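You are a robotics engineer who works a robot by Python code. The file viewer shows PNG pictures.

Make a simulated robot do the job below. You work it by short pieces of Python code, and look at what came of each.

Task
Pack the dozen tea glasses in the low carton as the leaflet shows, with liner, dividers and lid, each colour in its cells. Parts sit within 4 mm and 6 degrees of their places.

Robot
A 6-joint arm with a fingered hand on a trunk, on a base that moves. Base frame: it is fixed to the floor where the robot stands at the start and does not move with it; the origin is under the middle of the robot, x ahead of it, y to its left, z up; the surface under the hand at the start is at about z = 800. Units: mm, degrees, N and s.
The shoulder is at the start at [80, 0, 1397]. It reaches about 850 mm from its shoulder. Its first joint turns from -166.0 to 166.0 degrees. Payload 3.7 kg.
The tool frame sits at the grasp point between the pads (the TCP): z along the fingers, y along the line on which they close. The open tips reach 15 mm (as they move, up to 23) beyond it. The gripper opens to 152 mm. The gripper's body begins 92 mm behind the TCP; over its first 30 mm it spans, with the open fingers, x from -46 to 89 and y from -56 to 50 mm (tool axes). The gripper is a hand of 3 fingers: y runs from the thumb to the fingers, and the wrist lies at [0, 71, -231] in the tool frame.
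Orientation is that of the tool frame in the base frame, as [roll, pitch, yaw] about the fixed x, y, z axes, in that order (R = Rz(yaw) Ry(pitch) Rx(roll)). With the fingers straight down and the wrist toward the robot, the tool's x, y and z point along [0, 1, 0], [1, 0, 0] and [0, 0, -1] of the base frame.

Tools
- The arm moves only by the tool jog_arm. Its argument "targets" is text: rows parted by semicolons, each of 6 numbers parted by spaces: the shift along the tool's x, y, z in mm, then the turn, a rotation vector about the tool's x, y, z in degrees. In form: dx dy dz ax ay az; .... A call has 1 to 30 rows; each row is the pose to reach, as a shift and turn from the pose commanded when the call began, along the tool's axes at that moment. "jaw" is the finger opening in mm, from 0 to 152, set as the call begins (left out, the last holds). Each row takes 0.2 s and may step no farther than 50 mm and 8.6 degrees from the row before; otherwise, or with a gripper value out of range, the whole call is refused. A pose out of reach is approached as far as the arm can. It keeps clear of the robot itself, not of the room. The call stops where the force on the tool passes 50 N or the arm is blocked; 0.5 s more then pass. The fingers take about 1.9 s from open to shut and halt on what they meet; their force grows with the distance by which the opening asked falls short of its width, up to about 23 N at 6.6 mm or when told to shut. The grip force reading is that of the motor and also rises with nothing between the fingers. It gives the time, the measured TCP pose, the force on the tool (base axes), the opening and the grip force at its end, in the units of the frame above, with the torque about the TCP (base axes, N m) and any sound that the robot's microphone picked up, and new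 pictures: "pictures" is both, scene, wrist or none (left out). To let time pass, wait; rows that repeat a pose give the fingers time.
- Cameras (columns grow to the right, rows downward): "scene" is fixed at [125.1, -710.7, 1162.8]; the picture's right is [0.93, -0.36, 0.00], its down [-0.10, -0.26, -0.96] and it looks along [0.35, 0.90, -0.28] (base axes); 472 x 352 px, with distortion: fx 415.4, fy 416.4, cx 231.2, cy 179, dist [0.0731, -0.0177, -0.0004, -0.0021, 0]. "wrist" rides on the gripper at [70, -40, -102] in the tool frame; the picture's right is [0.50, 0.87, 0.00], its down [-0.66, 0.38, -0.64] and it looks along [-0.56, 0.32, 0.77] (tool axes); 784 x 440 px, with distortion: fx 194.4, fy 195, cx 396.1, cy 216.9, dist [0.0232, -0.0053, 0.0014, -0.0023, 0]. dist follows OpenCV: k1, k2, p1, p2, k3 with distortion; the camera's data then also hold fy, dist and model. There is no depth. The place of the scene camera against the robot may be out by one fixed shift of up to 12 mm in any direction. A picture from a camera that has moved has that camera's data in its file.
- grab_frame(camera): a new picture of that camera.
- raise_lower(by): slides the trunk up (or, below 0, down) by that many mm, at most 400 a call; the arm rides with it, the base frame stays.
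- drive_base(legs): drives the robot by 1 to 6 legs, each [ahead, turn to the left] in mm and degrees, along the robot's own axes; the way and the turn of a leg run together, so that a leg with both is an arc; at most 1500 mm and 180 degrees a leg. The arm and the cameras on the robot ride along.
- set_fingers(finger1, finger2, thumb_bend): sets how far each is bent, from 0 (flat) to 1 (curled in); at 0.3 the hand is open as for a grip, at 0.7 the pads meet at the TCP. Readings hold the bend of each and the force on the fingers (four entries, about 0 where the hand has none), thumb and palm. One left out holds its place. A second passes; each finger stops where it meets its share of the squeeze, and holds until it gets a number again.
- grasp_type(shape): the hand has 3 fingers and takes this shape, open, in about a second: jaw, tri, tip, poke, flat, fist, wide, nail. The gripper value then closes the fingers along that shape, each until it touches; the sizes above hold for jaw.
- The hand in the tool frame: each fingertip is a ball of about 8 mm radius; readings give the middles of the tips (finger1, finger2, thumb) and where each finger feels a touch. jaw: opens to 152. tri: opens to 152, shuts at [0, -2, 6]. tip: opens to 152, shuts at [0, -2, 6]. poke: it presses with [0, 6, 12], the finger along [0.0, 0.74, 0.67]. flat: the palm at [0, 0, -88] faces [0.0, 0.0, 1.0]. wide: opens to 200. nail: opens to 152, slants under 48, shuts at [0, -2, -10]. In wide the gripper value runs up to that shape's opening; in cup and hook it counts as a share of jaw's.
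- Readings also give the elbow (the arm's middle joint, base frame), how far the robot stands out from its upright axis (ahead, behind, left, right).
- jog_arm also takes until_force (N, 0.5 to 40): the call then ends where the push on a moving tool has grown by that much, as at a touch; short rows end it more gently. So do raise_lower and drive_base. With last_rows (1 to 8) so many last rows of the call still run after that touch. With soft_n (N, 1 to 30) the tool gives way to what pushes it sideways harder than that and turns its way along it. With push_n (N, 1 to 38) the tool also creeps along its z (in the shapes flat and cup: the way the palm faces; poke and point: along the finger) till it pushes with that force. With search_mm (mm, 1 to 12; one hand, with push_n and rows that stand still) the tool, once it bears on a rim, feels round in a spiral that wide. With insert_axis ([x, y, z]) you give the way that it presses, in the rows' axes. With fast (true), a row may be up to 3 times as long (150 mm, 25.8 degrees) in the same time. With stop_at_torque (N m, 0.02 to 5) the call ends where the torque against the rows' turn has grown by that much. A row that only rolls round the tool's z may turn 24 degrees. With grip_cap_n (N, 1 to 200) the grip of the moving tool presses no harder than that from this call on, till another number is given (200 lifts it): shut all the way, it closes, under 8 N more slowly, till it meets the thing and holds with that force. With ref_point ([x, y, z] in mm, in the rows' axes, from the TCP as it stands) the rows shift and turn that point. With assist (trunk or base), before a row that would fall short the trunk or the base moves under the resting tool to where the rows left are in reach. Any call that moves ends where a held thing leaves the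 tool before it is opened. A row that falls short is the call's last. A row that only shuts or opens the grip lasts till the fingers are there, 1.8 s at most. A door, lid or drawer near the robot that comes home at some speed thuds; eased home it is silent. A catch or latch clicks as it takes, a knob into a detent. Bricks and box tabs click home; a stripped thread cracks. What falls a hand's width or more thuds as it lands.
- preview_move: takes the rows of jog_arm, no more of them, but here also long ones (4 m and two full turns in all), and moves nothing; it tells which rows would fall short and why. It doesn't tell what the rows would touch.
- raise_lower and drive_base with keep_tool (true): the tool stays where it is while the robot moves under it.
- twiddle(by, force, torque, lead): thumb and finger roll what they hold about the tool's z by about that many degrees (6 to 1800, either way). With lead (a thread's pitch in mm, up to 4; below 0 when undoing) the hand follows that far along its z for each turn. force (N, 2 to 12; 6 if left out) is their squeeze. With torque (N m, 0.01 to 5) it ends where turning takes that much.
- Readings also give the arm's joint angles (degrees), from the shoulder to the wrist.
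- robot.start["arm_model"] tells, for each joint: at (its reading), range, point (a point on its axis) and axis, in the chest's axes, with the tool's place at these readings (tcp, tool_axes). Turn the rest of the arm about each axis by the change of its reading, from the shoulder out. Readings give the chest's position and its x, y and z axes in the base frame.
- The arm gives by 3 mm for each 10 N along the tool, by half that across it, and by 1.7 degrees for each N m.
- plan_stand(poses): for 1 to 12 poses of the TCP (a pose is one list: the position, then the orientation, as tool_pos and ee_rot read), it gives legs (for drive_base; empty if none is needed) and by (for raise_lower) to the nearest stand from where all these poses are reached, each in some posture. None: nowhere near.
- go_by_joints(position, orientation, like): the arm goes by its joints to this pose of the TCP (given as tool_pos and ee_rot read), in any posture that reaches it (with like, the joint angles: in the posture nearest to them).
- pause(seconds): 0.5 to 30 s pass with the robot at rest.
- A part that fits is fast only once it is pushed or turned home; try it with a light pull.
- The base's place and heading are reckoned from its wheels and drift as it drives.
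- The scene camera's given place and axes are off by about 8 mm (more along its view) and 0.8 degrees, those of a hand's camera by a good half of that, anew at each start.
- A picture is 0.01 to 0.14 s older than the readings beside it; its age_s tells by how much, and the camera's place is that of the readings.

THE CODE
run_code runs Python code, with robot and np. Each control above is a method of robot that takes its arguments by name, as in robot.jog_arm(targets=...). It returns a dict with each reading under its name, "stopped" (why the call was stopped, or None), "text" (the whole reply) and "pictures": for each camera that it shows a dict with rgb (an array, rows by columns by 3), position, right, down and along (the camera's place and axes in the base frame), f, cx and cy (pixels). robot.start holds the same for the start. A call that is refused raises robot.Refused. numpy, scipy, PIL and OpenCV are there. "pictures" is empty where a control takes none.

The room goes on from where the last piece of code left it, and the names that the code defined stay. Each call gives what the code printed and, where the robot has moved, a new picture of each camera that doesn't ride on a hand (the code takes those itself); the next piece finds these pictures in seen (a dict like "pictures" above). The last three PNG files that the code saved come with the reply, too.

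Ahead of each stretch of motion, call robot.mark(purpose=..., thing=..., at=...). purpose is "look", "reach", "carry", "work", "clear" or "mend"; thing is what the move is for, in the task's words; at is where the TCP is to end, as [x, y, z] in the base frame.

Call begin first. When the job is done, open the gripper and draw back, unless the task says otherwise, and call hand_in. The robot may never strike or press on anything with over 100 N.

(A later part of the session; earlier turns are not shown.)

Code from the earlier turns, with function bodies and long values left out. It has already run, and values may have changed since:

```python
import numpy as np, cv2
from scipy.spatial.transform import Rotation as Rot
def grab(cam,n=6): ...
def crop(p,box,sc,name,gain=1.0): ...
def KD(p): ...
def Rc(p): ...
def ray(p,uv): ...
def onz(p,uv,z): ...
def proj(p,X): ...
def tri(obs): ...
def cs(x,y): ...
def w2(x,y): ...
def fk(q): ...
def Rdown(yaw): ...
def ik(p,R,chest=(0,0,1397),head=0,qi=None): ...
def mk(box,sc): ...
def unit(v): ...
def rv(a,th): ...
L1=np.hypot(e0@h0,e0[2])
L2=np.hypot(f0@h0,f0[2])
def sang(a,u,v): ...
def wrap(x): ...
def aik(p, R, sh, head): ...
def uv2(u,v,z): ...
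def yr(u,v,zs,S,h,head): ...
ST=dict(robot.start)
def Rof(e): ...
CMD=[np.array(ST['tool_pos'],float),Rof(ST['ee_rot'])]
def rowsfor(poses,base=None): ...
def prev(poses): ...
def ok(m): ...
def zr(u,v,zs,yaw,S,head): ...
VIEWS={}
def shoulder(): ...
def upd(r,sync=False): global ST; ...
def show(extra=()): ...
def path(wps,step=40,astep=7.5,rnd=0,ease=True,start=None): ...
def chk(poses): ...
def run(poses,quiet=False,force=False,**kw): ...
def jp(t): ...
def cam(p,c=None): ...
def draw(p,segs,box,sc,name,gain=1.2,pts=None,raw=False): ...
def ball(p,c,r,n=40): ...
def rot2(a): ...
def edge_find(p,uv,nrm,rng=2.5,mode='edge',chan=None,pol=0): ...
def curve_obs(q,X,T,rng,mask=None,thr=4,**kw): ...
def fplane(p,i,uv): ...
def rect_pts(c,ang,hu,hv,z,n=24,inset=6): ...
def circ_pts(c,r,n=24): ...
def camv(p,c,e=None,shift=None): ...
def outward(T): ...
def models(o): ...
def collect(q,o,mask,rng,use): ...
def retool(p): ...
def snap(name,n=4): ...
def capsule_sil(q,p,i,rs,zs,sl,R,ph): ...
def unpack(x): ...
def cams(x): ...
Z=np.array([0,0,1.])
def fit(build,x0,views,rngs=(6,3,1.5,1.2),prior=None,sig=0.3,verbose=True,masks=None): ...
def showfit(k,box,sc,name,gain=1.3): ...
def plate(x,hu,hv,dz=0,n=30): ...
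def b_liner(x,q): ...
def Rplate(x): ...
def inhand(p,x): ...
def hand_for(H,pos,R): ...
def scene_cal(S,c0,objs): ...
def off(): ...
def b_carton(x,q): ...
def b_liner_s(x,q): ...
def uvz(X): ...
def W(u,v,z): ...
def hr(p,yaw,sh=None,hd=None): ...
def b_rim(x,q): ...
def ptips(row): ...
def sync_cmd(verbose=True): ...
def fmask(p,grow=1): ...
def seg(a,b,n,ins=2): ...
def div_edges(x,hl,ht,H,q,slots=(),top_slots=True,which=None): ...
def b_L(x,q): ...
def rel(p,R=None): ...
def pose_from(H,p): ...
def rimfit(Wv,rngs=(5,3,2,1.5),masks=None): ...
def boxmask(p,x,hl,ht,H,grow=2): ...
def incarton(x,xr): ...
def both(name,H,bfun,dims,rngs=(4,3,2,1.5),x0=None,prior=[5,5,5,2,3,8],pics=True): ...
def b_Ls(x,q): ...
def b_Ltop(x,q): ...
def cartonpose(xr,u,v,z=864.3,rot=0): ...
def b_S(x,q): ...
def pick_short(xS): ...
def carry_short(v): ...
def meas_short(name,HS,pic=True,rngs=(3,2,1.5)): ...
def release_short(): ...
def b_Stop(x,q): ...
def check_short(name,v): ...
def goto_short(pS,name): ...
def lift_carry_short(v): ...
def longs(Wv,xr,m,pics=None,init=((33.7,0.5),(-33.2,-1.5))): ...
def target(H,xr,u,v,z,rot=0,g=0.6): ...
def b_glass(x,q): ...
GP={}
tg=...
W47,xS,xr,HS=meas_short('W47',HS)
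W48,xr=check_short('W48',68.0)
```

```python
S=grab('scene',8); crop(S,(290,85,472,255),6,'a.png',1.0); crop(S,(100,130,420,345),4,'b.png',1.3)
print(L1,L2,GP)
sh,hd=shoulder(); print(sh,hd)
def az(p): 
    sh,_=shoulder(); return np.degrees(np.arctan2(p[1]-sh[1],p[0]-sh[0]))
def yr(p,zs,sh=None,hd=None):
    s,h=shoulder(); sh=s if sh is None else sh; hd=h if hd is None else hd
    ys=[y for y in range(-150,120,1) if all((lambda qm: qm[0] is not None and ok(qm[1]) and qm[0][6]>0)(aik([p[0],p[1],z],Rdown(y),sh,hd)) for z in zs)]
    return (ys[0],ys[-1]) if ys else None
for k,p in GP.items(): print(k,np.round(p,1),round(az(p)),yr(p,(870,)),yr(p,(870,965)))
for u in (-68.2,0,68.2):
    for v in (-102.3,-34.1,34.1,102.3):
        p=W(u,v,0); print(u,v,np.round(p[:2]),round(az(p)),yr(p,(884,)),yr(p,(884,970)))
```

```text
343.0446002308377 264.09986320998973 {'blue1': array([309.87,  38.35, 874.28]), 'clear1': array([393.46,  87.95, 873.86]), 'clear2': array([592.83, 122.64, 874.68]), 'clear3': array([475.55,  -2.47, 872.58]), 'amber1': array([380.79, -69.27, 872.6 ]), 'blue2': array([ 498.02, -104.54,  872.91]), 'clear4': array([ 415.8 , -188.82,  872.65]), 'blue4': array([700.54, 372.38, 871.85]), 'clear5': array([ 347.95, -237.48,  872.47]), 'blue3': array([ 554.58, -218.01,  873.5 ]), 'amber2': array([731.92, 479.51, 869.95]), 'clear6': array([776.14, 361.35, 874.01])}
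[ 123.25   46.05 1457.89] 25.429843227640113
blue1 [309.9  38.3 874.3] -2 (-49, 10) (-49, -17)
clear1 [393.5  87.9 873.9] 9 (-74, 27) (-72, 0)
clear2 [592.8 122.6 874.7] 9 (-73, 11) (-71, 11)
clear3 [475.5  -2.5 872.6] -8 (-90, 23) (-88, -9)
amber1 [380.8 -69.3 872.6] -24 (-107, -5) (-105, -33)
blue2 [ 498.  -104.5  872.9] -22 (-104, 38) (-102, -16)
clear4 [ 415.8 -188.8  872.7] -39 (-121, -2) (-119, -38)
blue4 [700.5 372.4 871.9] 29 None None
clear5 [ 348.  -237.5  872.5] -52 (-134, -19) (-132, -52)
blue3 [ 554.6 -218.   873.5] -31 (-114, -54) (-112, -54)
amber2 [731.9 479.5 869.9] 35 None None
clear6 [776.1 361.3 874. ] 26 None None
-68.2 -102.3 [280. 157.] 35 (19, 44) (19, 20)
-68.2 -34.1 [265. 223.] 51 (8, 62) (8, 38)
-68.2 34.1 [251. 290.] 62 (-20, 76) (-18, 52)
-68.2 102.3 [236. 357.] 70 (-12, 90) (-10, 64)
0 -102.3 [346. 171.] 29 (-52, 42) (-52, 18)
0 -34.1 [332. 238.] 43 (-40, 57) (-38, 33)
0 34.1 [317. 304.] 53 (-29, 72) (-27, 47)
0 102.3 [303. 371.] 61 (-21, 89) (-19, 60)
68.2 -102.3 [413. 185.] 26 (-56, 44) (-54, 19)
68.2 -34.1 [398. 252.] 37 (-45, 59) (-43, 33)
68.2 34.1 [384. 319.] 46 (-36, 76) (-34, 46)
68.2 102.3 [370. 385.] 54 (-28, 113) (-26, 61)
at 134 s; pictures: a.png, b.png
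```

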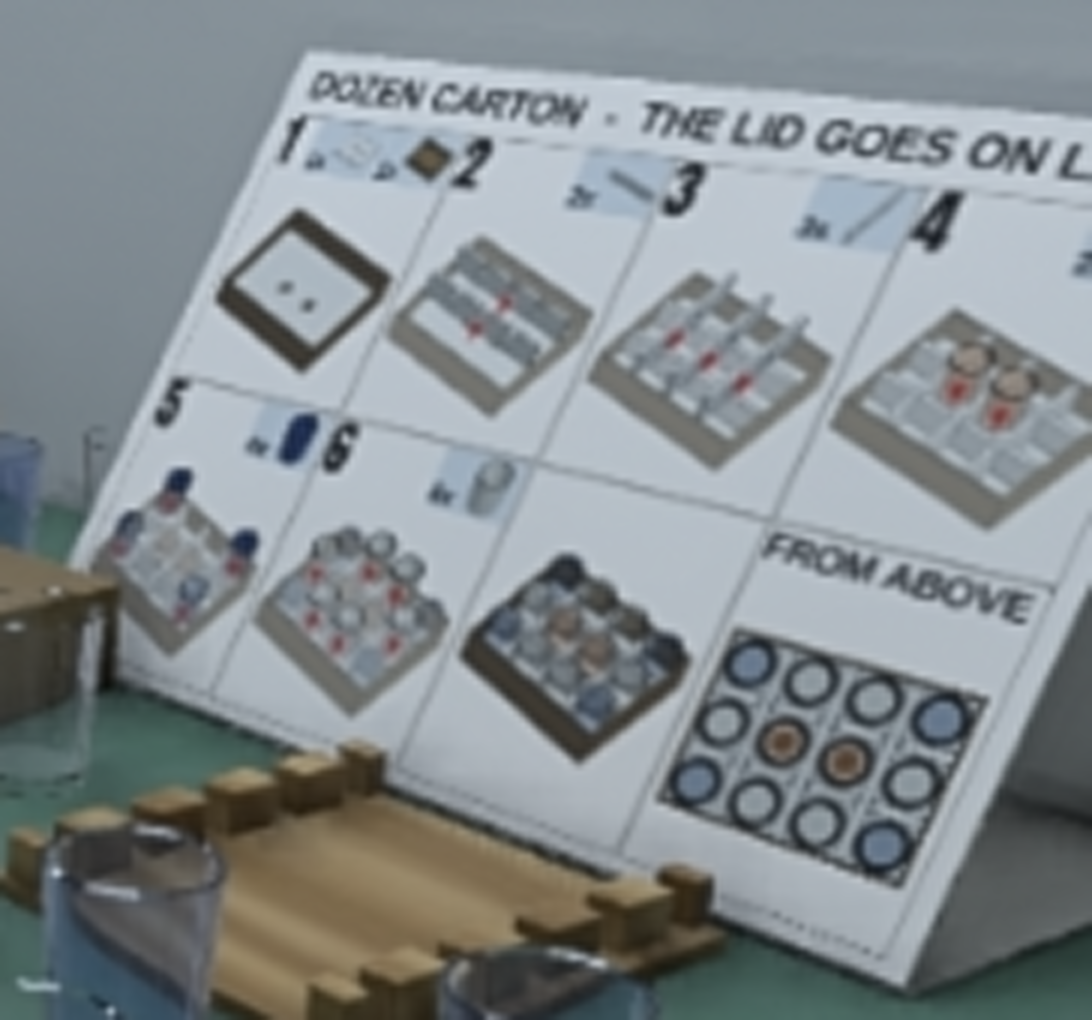

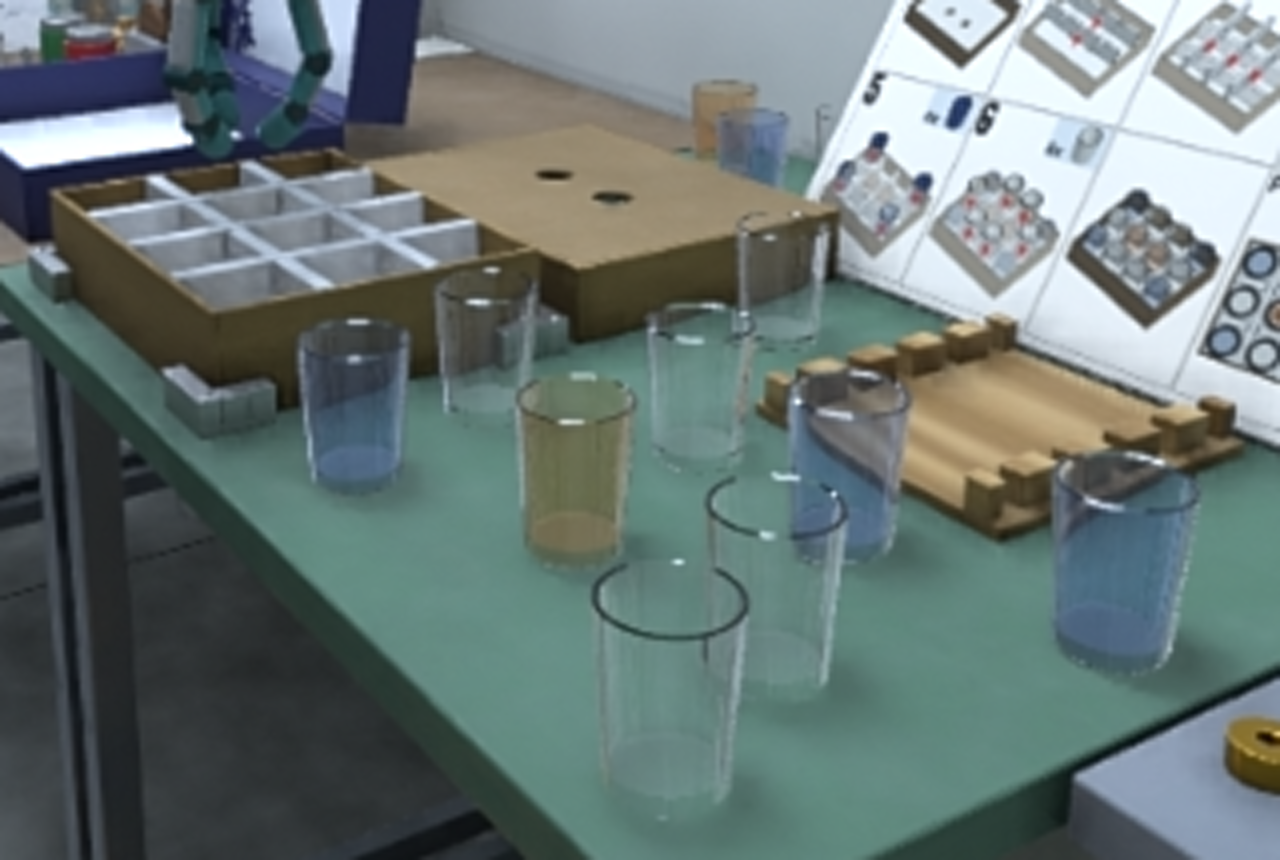

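```python
GR=25.6
def gfit(Wv,p0,rngs=(6,3,2,1.5),prior=(6,6,1.0,0.3),pic='a.png',z=None,r=None,verbose=True,masks=None):
    x=fit(b_glass,[p0[0],p0[1],p0[2] if z is None else z,GR if r is None else r],[Wv],rngs=rngs,prior=list(prior),sig=0.6,verbose=verbose,masks=masks)
    if pic:
        c=proj(cam(Wv),np.array([x[:3]]))[0].astype(int); x0=int(np.clip(c[0]-110,0,564)); y0=int(np.clip(c[1]-110,0,240))
        showfit(0,(x0,y0,x0+220,y0+200),4,pic)
    return x
g=GP['amber1']; yaw=-40
hv=np.array([g[0],g[1],912.0])
ps=path([(np.array([318,300,930.]),Rdown(8)),(np.array([g[0]-8,g[1]+50,930.]),Rdown(yaw+5)),(hv,Rdown(yaw))],step=42,rnd=40)
print(len(ps),chk(ps))
robot.mark(purpose='reach',thing='amber glass',at=[float(g[0]),float(g[1]),871.5])
run(ps,jaw=78,grip_cap_n=8)
G1=snap('G1',6); xg=gfit(G1,[g[0],g[1],873]); crop(G1,(0,0,784,440),1.6,'b.png',1.3)
```

```text
12 {'reach': 190.9, 'q6': 14.7, 'q7': 45.3, 'col': 69.6, 'q4': 25.3, 'rho': 206.0}
t 136.7 pos [382.5, -71.3, 914.2] rot [-179.8, -0.1, -39.9] F [0.3, -0.4, 0.0] T [0.01, 0.02, 0.0] w 77.2 gf 0.0 stop None
   bend [0.5, 0.5, 0.5] ff [0.0, 0.0, 0.0, 0.1, 0.0, 0.1] tips [[41.0, 23.8, 6.2], [-40.6, 24.5, 6.7], [-0.1, -47.0, 5.9]] chest [50.8, 11.7, 1457.9]
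   > joints allow a turn about the tool's z of: [60.0, -20.0]
fit [382.25 -69.76 872.9   25.56] sd [0.47 0.16 0.86 0.17] n 51 rms 0.57
at 137 s; pictures: scene, a.png, b.png
```

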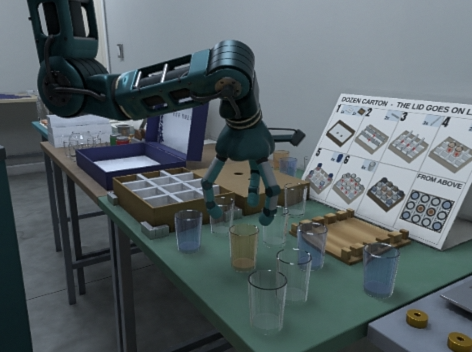

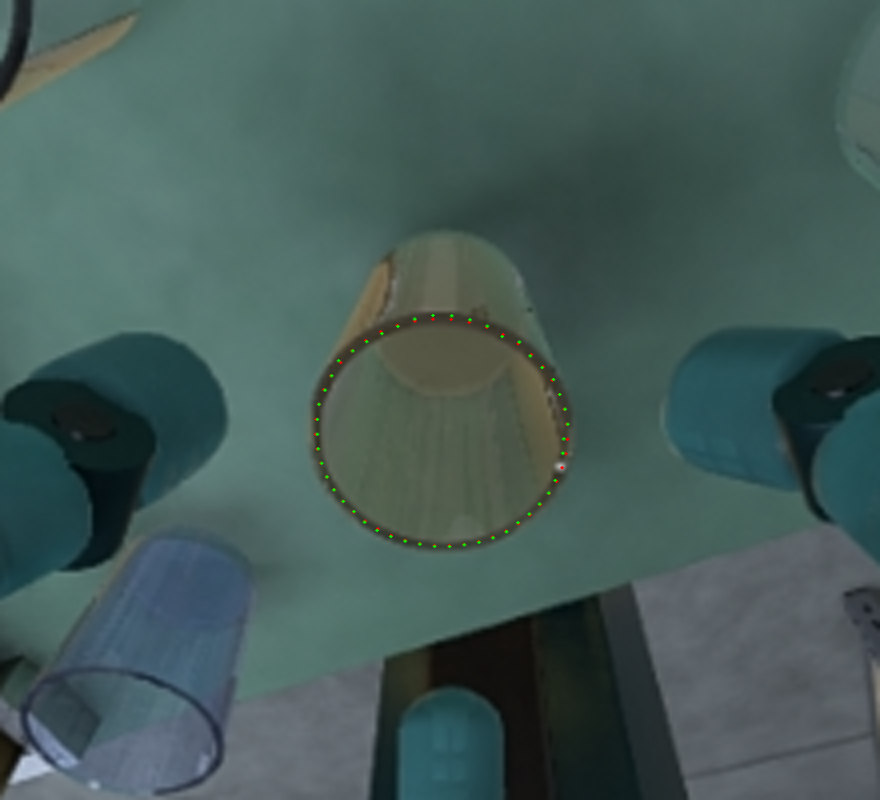

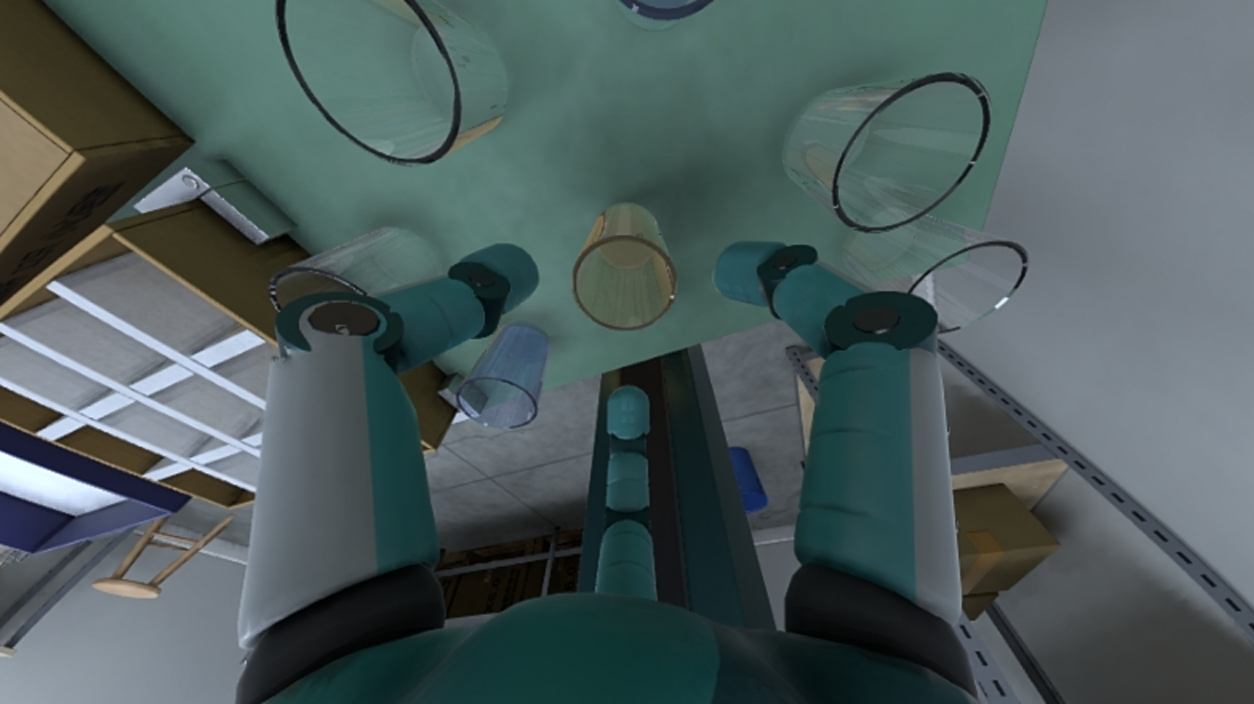

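```python
def aim(p,R=None,g=0.6):
    dp=CMD[0]-np.array(ST['tool_pos']); dR=Rot.from_matrix(Rof(ST['ee_rot']).T@CMD[1]).as_rotvec()
    return np.array(p,float)+g*dp, (CMD[1] if R is None else R@Rot.from_rotvec(g*dR*0.5).as_matrix())
tg=aim([xg[0],xg[1],871.0],Rdown(yaw),g=0.8)
run(path([tg],step=16))
G2=snap('G2',6)
x2=fit(b_glass,xg,[G1,G2],rngs=(4,2,1.5),prior=[5,5,3,1],sig=0.6); showfit(1,(270,120,520,340),4,'a.png')
print('glass in tool',G2['tR'].T@(x2[:3]-G2['tp']))
```

```text
t 138.2 pos [381.5, -68.6, 869.2] rot [-179.9, -0.2, -39.9] F [0.2, 0.4, -0.1] T [0.02, 0.04, 0.0] w 77.2 gf 0.1 stop None
   bend [0.5, 0.5, 0.5] ff [0.1, 0.0, 0.0, 0.0, 0.0, 0.0] tips [[41.0, 23.8, 6.2], [-40.6, 24.5, 6.7], [-0.1, -47.0, 5.9]] chest [51.1, 11.4, 1457.9]
   > joints allow a turn about the tool's z of: [70.0, -40.0]
fit [383.75 -69.62 875.53  25.13] sd [0.46 0.13 0.7  0.16] n 92 rms 0.83
glass in tool [ 2.41 -0.67 -6.32]
at 138 s; pictures: scene, a.png
```

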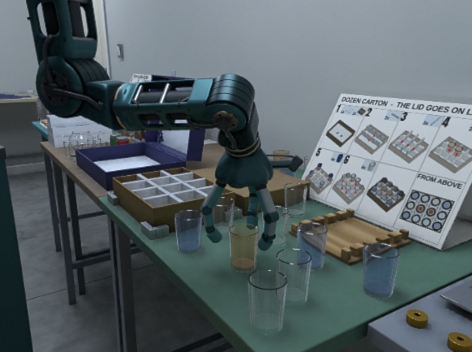

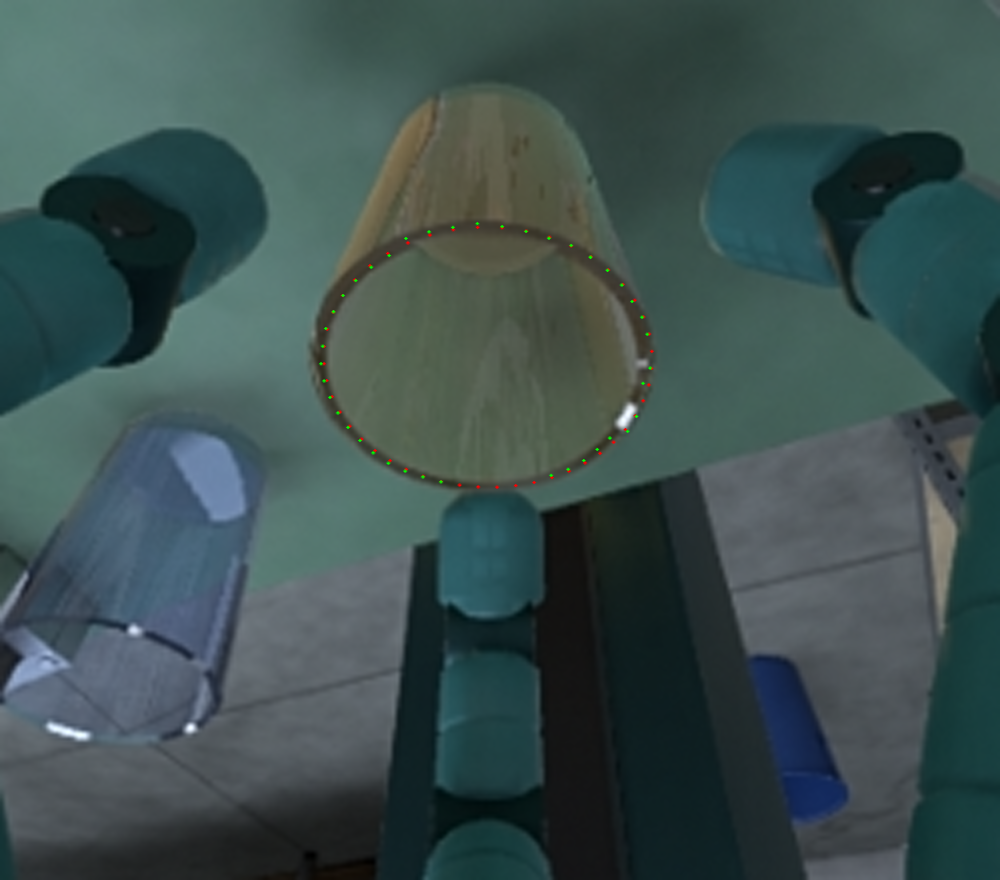

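```python
x3=gfit(G2,x2,rngs=(3,2,1.5),prior=(5,5,5,0.05),pic=None); print('in tool',G2['tR'].T@(x3[:3]-G2['tp']))
run([(CMD[0].copy(),CMD[1])],jaw=40,grip_cap_n=8)
G3=snap('G3',6); x3=gfit(G3,x3,rngs=(3,2,1.5),prior=(5,5,5,0.05),pic=None); print('in tool',G3['tR'].T@(x3[:3]-G3['tp'])); showfit(0,(270,120,520,340),4,'a.png')
```

```text
fit [382.34 -68.43 873.13  25.6 ] sd [0.28 0.14 0.39 0.05] n 45 rms 0.95
in tool [ 0.55 -0.68 -3.93]
t 139.2 pos [381.6, -68.6, 868.9] rot [-179.9, -0.2, -39.9] F [-0.6, 0.6, 0.2] T [0.0, 0.02, 0.0] w 49.7 gf 7.8 stop None
   bend [0.58, 0.57, 0.57] ff [5.9, 5.3, 0.1, 0.0, 5.5, 0.1] tips [[28.2, 15.9, 6.2], [-28.0, 16.1, 6.3], [0.0, -32.9, 6.6]] chest [51.2, 11.4, 1457.9]
   > mean force: [-0.27, -0.1, 0.07]
   > touch: [[23.2, 12.1, 5.3], [-22.9, 11.5, 4.6], [0.2, -25.8, 5.1]]
   > joints allow a turn about the tool's z of: [70.0, -40.0]
fit [381.42 -68.58 873.19  25.6 ] sd [0.3  0.14 0.4  0.05] n 37 rms 0.8
in tool [-0.14  0.09 -4.29]
at 139 s; pictures: scene, a.png
```

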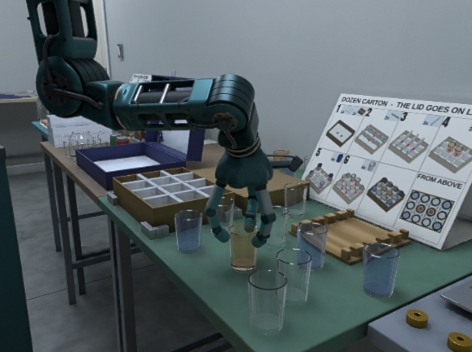

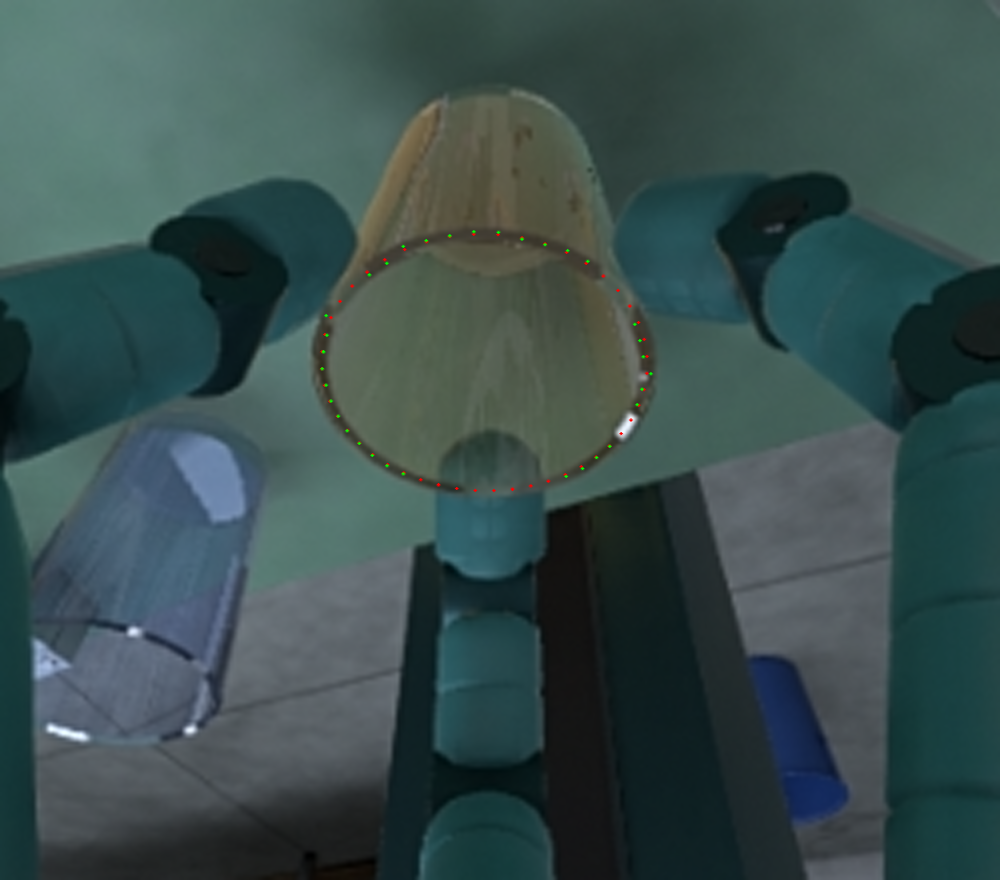

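```python
GH=72.0
def carry(cell,yaw,name,zt=962.,hover=941.,via=None,lift=60):
    p0=CMD[0].copy(); y0=Rot.from_matrix(CMD[1]).as_euler('xyz',degrees=True)[2]; c=W(cell[0],cell[1],hover)
    d=c-p0; d[2]=0; L=np.linalg.norm(d); d/=L
    f=lambda t:Rdown(y0+(yaw-y0)*t)
    wps=[(np.r_[p0[:2],zt],f(0.0))]+([] if via is None else via)+[(np.r_[c[:2],zt],f(1.0)),(c,f(1))]
    ps=path([(p0+8*Z,CMD[1])],step=8,ease=False)+path(wps,step=40,rnd=[35]+[40]*(len(wps)-3)+[14],start=(p0+8*Z,CMD[1]))
    return ps,c
ps,c=carry((0,-34.1),-12,'amber glass')
print(len(ps),chk(ps)); print(np.round([p for p,_ in ps]))
robot.mark(purpose='carry',thing='amber glass',at=list(map(float,W(0,-34.1,882))))
run(ps)
G4=snap('G4',6); crop(G4,(0,0,784,440),1.6,'b.png',1.3)
xg=gfit(G4,G4['tp']+G4['tR']@[0,0,-4.3],rngs=(3,2,1.5),prior=(5,5,5,0.05),pic=None); print('in tool',G4['tR'].T@(xg[:3]-G4['tp'])); showfit(0,(270,120,520,340),4,'a.png')
```

```text
13 {'reach': 164.7, 'q6': 8.6, 'q7': 33.8, 'col': 69.6, 'q4': 18.5, 'rho': 200.9}
[[381. -68. 877.]
 [381. -68. 897.]
 [381. -67. 936.]
 [378. -51. 959.]
 [372. -15. 962.]
 [366.  24. 962.]
 [360.  63. 962.]
 [354. 102. 962.]
 [347. 141. 962.]
 [341. 180. 962.]
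 [335. 219. 962.]
 [332. 238. 953.]
 [332. 238. 941.]]
t 142.3 pos [330.8, 236.4, 939.1] rot [-180.0, -0.2, -12.0] F [-1.1, -0.4, -1.0] T [0.02, -0.01, -0.01] w 49.2 gf 8.2 stop None
   bend [0.58, 0.58, 0.57] ff [5.6, 5.4, 0.1, 0.1, 5.7, 0.1] tips [[27.4, 15.6, 5.5], [-28.5, 15.7, 4.8], [0.0, -32.9, 6.6]] chest [51.0, 11.3, 1457.9]
   > touch: [[22.9, 12.2, 4.6], [-22.6, 12.2, 5.4], [0.3, -26.1, 5.0]]
   > joints allow a turn about the tool's z of: [30.0, -50.0]
fit [331.15 236.48 943.23  25.6 ] sd [0.3  0.14 0.41 0.05] n 37 rms 0.89
in tool [ 0.34 -0.16 -4.13]
at 142 s; pictures: scene, b.png, a.png
```

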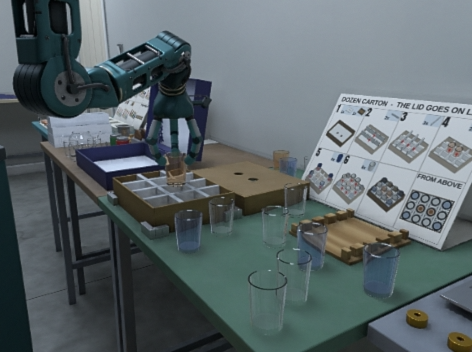

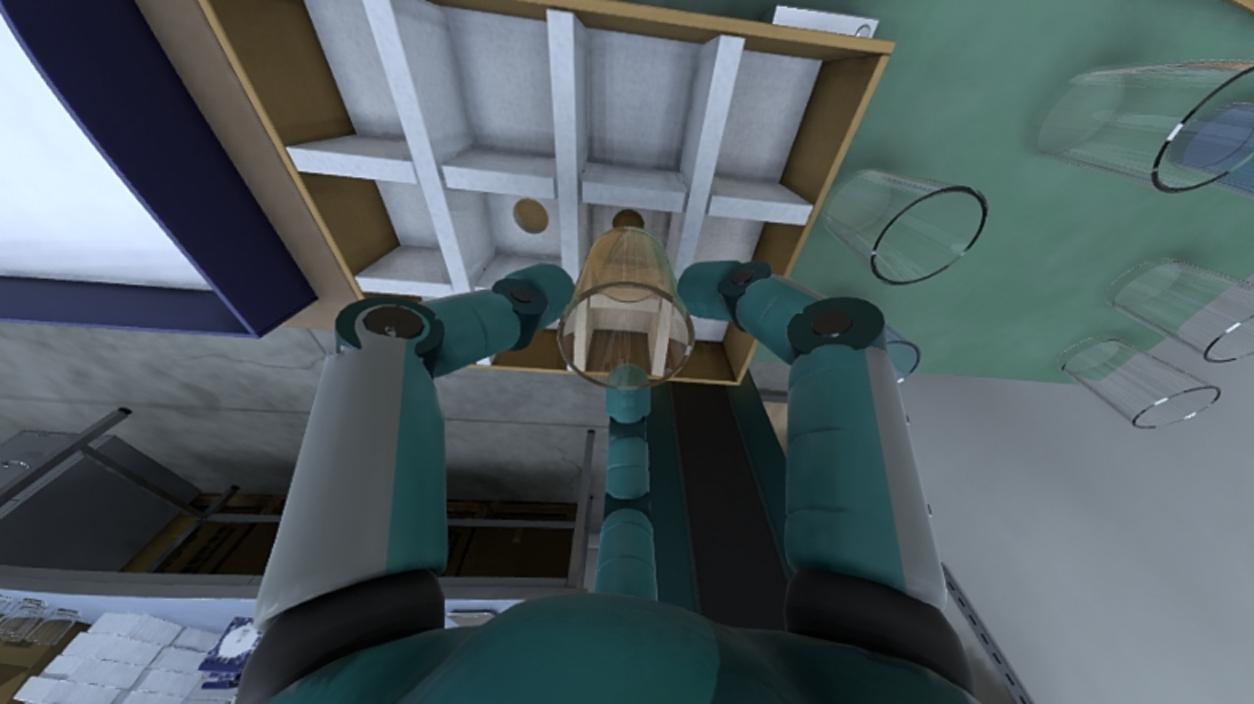

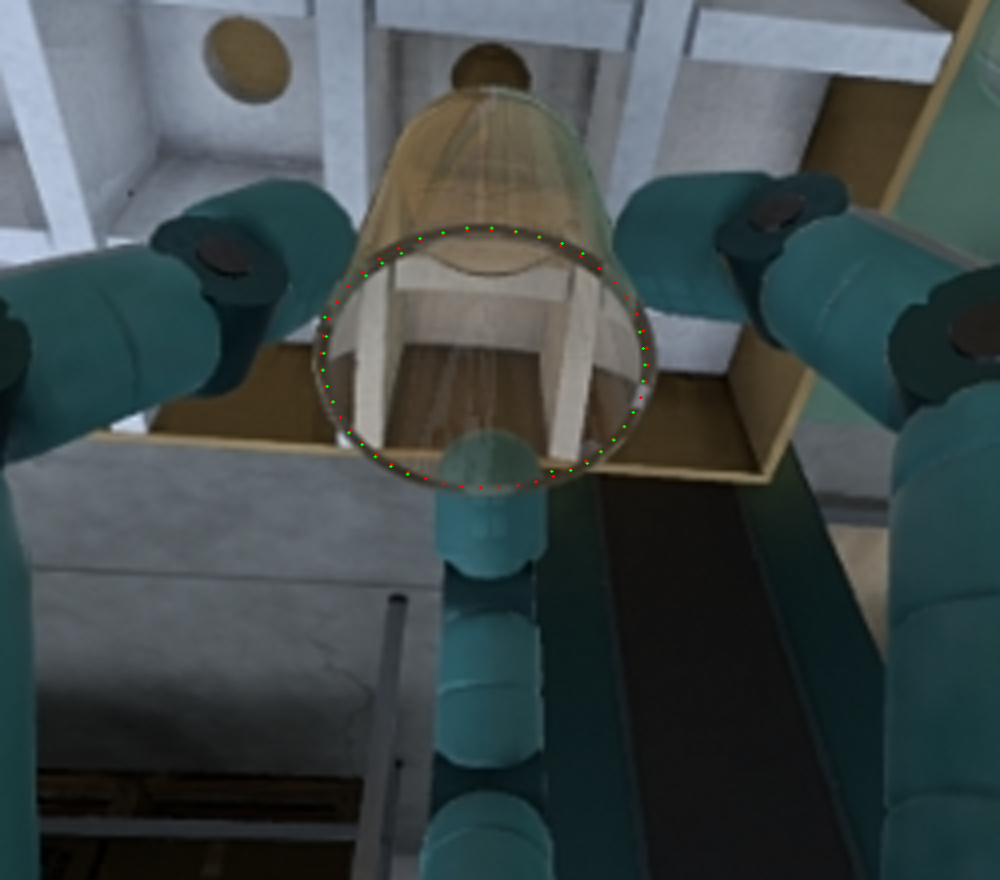

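```python
def conemask(Wv,c,R=None,grow=2,h=GH):
    q=cam(Wv); R=np.eye(3) if R is None else R; a=np.linspace(0,2*np.pi,40)
    X=np.vstack([c+(R@np.c_[27.2*np.cos(a),27.2*np.sin(a),0*a+1].T).T, c+(R@np.c_[22.5*np.cos(a),22.5*np.sin(a),0*a-h].T).T])
    uv=proj(q,X); uv=uv[uv[:,0]>-5000]; m=np.zeros(Wv['img'].shape[:2],np.uint8)
    if len(uv)>3: cv2.fillConvexPoly(m,cv2.convexHull(np.clip(uv,-2000,3000).astype(np.int32)),1)
    return cv2.dilate(m,np.ones((2*grow+1,2*grow+1),np.uint8))>0
PLACED={}
def allmask(Wv,held=None):
    m=fmask(Wv)
    if held is not None: m=m|conemask(Wv,held)
    for (u,v) in PLACED: m=m|conemask(Wv,W(u,v,886.),h=24)
    return m
def uvz(p,xr): return rot2(xr[2]).T@(np.array(p[:3])-[xr[0],xr[1],xr[3]-864.0])
def held(name,z0=-4.,pic=True):
    Wv=snap(name,6)
    xg=gfit(Wv,Wv['tp']+Wv['tR']@[0,0,z0],rngs=(3,2,1.5),prior=(1,1,3,0.05),pic=None,verbose=False); hg=Wv['tR'].T@(xg[:3]-Wv['tp'])
    if pic: showfit(0,(200,60,600,360),3,'a.png')
    xr=rimfit(Wv,masks=[allmask(Wv,xg[:3])])
    print('in tool',hg,'rim in carton',uvz(xg,xr),'base',uvz(xg[:3]+GH*Wv['tR'][:,2],xr))
    return Wv,hg,xr
def lower(cell,hg,xr,yaw,over=2.0,uf=2.5):
    R=Rdown(yaw); top=cartonpose(xr,cell[0],cell[1],814.2+GH)[:3]
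    p,Rc=aim(top-R@hg,R,g=0.5); z0=CMD[0][2]; zs=list(np.linspace(z0,p[2]-over,13)[1:])
    ps=[(np.r_[CMD[0][:2]+(p[:2]-CMD[0][:2])*min(1,(i+1)/2),z],Rc) for i,z in enumerate(zs)]
    return run(ps,until_force=uf)
G4,hg,xr=held('G4',pic=False)
lower((0,-34.1),hg,xr,-12)
G5,hg5,xr5=held('G5')
```

```text
fit [324.07 269.77  12.23 862.32] sd [0.03 0.04 0.03 0.03] n 231 rms 0.8
in tool [ 0.48 -0.12 -4.23] rim in carton [ -0.01 -34.12 945.01] base [  0.22 -34.22 873.01]
t 145.5 pos [331.7, 236.6, 881.2] rot [-180.0, -0.2, -12.0] F [0.0, -0.5, -0.4] T [0.02, 0.02, 0.01] w 49.5 gf 8.2 stop stopped in row 12: the force on the tool changed by as much as was asked; the commanded pose now lies on the row's line, as far along as the tool got
   bend [0.58, 0.58, 0.57] ff [6.2, 5.7, 0.0, 0.0, 6.6, 0.0] tips [[27.4, 15.6, 5.5], [-28.5, 15.7, 4.8], [0.0, -32.9, 6.6]] chest [51.2, 11.7, 1457.9]
   > touch: [[22.7, 12.3, 5.0], [-23.6, 11.8, 5.3], [0.2, -26.8, 5.2]]
   > joints allow a turn about the tool's z of: [30.0, -70.0]
   > stopped in row 12: the force on the tool changed by as much as was asked; the commanded pose now lies on the row's line, as far along as the tool got
fit [324.72 270.22  12.23 863.5 ] sd [0.05 0.04 0.03 0.02] n 207 rms 1.02
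in tool [ 0.88 -0.7  -5.71] rim in carton [  0.77 -34.04 887.41] base [  1.   -34.15 815.41]
at 146 s; pictures: scene, a.png
```

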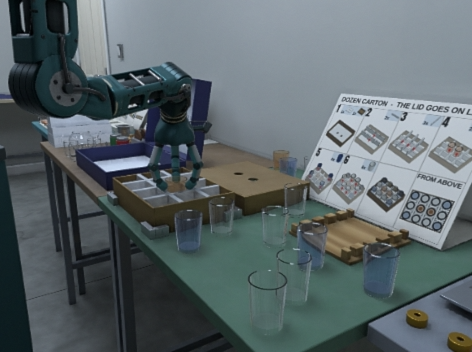

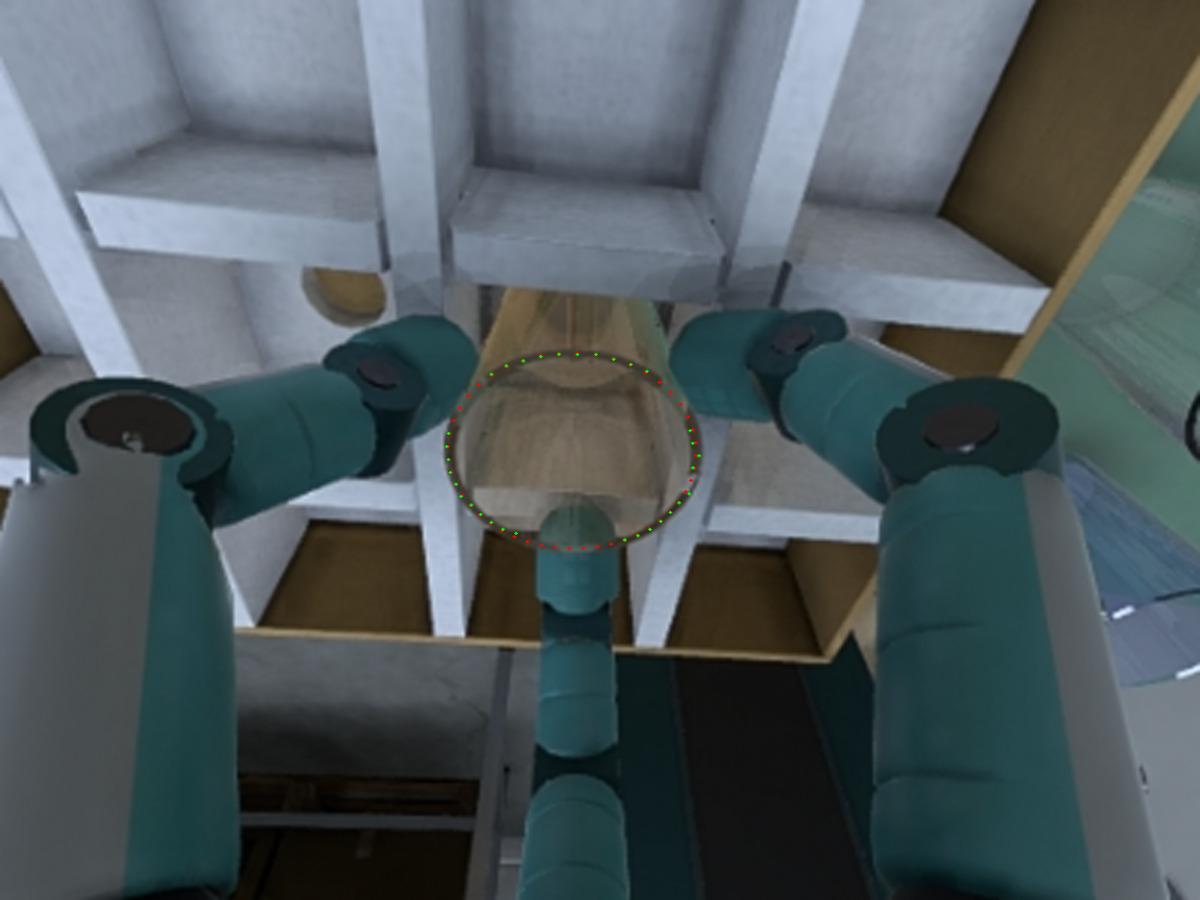

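```python
def let_go(cell,thing,zup=928.,jaw=59):
    p0=CMD[0].copy(); Rc=CMD[1]
    robot.mark(purpose='clear',thing=thing,at=[float(p0[0]),float(p0[1]),float(zup)])
    ps=[(p0+dz*Z,Rc) for dz in (0.0,0.5,4,14,30)]+[(np.r_[p0[:2],zup],Rc)]
    r=run(ps,jaw=jaw); PLACED[cell]=None; return r
def check_cells(name,cells=None,pic=True):
    Wv=snap(name,6); xr=rimfit(Wv,masks=[allmask(Wv)]); out={}; segs=[]
    for c in (cells or PLACED):
        x=gfit(Wv,cartonpose(xr,c[0],c[1],886.5)[:3],rngs=(4,3,2,1.5),prior=(4,4,0.7,0.05),pic=None,verbose=False)
        n=sum(len(d[1]) for d in fit.last[3][0]); d=uvz(x,xr); out[c]=d; segs.append(circ_pts(x[:3],x[3],48)[0])
        print(c,'off',np.round(d[:2]-c,1),'z',round(d[2],1),'n',n)
    if pic: draw(Wv,segs,(0,0,784,440),1.8,'b.png',1.3)
    return Wv,xr,out
let_go((0,-34.1),'amber glass')
G6,xr,o=check_cells('G6')
print(ST['text'])
```

```text
t 148.0 pos [332.2, 235.4, 928.0] rot [-179.9, -0.2, -12.0] F [0.1, 0.5, -0.2] T [0.01, -0.02, -0.01] w 58.9 gf 0.1 stop None
   bend [0.55, 0.55, 0.54] ff [0.1, 0.1, 0.0, 0.0, 0.1, 0.0] tips [[32.2, 19.2, 6.7], [-32.1, 19.3, 6.0], [0.3, -38.1, 6.1]] chest [51.0, 11.5, 1457.9]
   > joints allow a turn about the tool's z of: [30.0, -60.0]
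fit [325.43 269.71  12.2  863.58] sd [0.04 0.04 0.03 0.03] n 221 rms 0.76
(0, -34.1) off [-0.5 -0.9] z 886.7 n 47
time: 148.0
tool_pos: [332.2, 235.4, 928.0]
ee_rot: [-179.9, -0.2, -12.0]
force: [0.1, 0.5, -0.2]
wrist_torque: [0.01, -0.02, -0.01]
width: 58.9
gripper_force: 0.1
shape: jaw
bend: [0.55, 0.55, 0.54]
finger forces: [0.1, 0.1, 0.0, 0.0, 0.1, 0.0]
fingertips: [[32.2, 19.2, 6.7], [-32.1, 19.3, 6.0], [0.3, -38.1, 6.1]]
joint angles: [-6.9, -11.4, 0.0, 118.4, 28.0, -78.0, 135.6]
elbow: [95.9, 26.6, 1116.7]
joints allow a turn about the tool's z of: [30.0, -60.0]
trunk travel left (down, up): [-818.0, 22.0]
robot x, y, heading: [47.7, 7.0, 25.4]
stands out: [459.0, 268.0, 304.0, 304.0]
chest position: [51.0, 11.5, 1457.9]
chest axes: [[0.9031, 0.4294, 0.0], [-0.4294, 0.9031, 0.0], [0.0, 0.0, 1.0]]
at 148 s; pictures: scene, b.png
```

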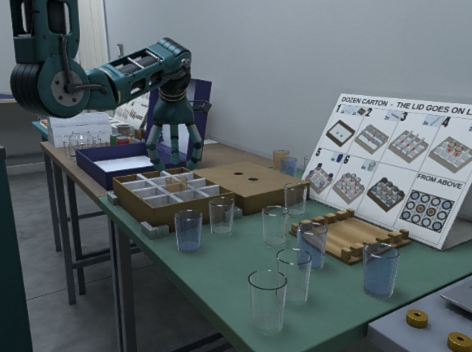

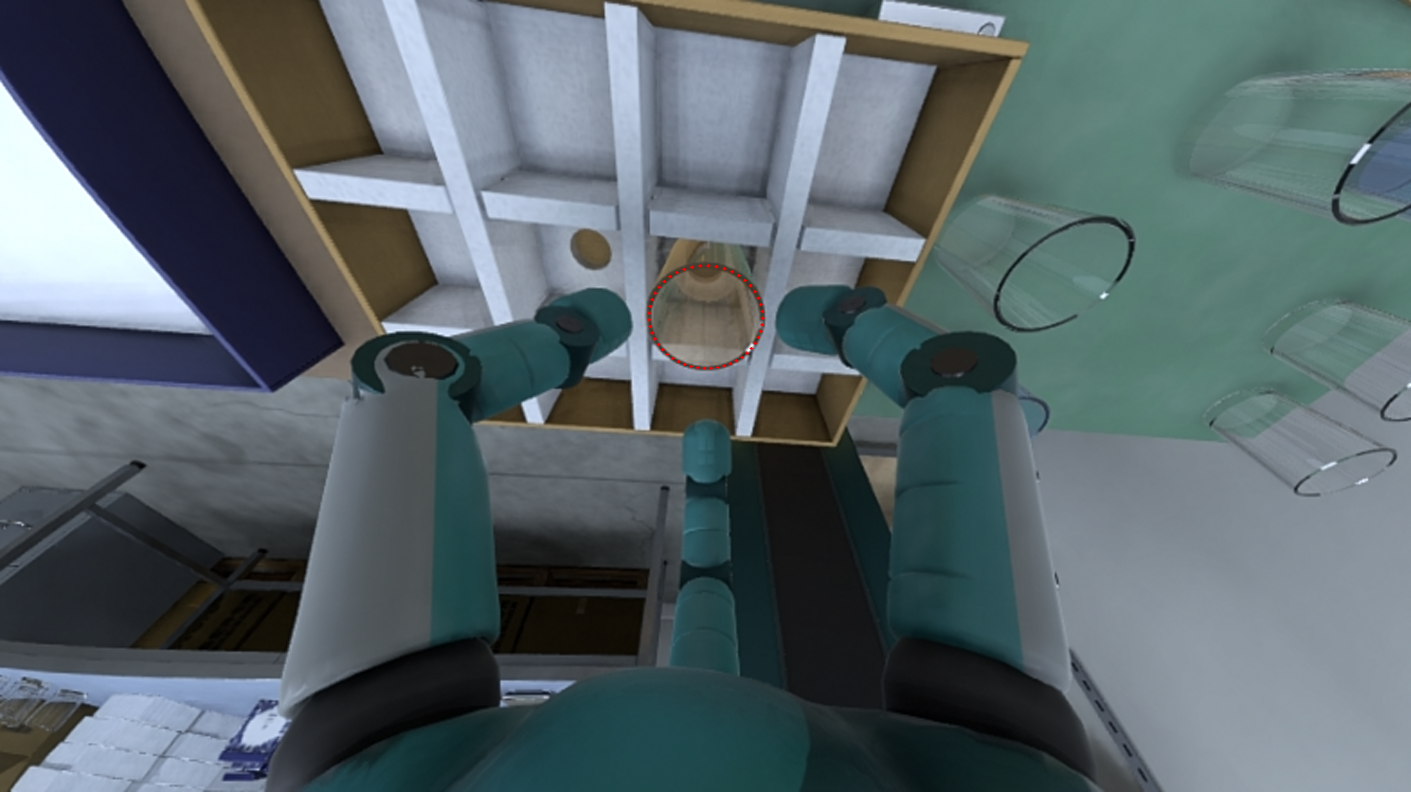

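```python
for k,p in VIEWS.items(): print(k,np.round(p['tp']),np.round(Rot.from_matrix(p['tR']).as_euler('xyz',degrees=True)[2]),end=' | ')
print(); print(robot.start['text'])
q=cam(G6); print('leg foot',onz(q,np.array([665,487])/1.8,0))
crop(G6,(300,230,560,380),5,'a.png',2.0)
S=grab('scene',8); crop(S,(0,120,240,352),5,'b.png',1.8)
```

```text
w0 [ 421.  427. 1039.] 90.0 | w1 [ 515.  362. 1004.] 36.0 | w2 [545. 320. 999.] -19.0 | w3 [545. 324. 999.] -18.0 | w4 [545. 324. 999.] -18.0 | w5 [545. 324. 999.] -18.0 | w6 [525. 325. 891.] -18.0 | w7 [524. 325. 862.] -18.0 | w8 [527. 324. 860.] -18.0 | w9 [528. 323. 904.] -18.0 | w10 [376. 295. 889.] -30.0 | w11 [309. 281. 863.] -30.0 | w12 [309. 278. 822.] -30.0 | w13 [310. 281. 822.] -30.0 | w14 [306. 281. 914.] -30.0 | w15 [696.  13. 988.] -18.0 | w16 [696.  13. 882.] -18.0 | w17 [699.  16. 859.] -18.0 | w18 [699.  16. 858.] -18.0 | w19 [700.  15. 871.] -18.0 | w20 [699.  18. 946.] -18.0 | w21 [356. 313. 920.] -17.0 | w22 [359. 311. 869.] -16.0 | w23 [358. 310. 862.] -16.0 | w24 [358. 310. 862.] -17.0 | w25 [662.   8. 883.] -17.0 | w26 [665.  10. 945.] -18.0 | w27 [291. 295. 921.] -18.0 | w28 [289. 297. 873.] -18.0 | w29 [288. 295. 862.] -18.0 | w30 [290. 295. 864.] -18.0 | w31 [289. 295. 864.] -18.0 | w32 [624. -29. 888.] -77.0 | w33 [625. -33. 945.] -78.0 | w34 [327. 266. 923.] 12.0 | w35 [327. 265. 891.] 12.0 | w36 [326. 264. 865.] 12.0 | w37 [325. 267. 907.] 12.0 | w38 [590. -40. 888.] -78.0 | w39 [314. 332. 922.] 12.0 | w40 [339. 198. 922.] 13.0 | w41 [337. 197. 894.] 13.0 | w42 [338. 199. 870.] 13.0 | w43 [339. 200. 912.] 13.0 | w44 [554. -49. 888.] -78.0 | w45 [311. 332. 922.] 13.0 | W46 [311. 332. 893.] 12.0 | W47 [311. 330. 869.] 13.0 | W48 [310. 332. 912.] 13.0 | G1 [382. -71. 914.] -40.0 | G2 [382. -69. 869.] -40.0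 | G3 [382. -69. 869.] -40.0 | G4 [331. 236. 939.] -12.0 | G5 [332. 237. 881.] -12.0 | G6 [332. 235. 928.] -12.0 | 
time: 0.0
tool_pos: [421.2, 426.9, 1038.8]
ee_rot: [-180.0, 0.1, 90.0]
force: [-0.3, 0.0, -0.8]
wrist_torque: [-0.02, 0.02, 0.01]
width: 152.1
gripper_force: 0.1
shape: jaw
bend: [0.3, 0.3, 0.3]
finger forces: [0.0, 0.0, 0.0, 0.0, 0.1, 0.0]
fingertips: [[73.4, 41.8, 5.9], [-73.3, 42.1, 5.3], [-0.6, -84.2, 5.7]]
joint angles: [-45.9, 69.7, 0.0, 18.7, 30.7, -115.2, 52.5]
elbow: [309.8, 238.4, 1313.0]
trunk travel left (down, up): [-757.0, 83.0]
robot x, y, heading: [-1.7, -3.7, 0.1]
stands out: [554.0, 268.0, 522.0, 304.0]
chest position: [-0.3, -0.5, 1397.3]
chest axes: [[1.0, 0.0, 0.0], [0.0, 1.0, -0.0002], [0.0, 0.0002, 1.0]]
leg foot [-1054.15    27.24     0.  ]
at 148 s; pictures: a.png, b.png
```

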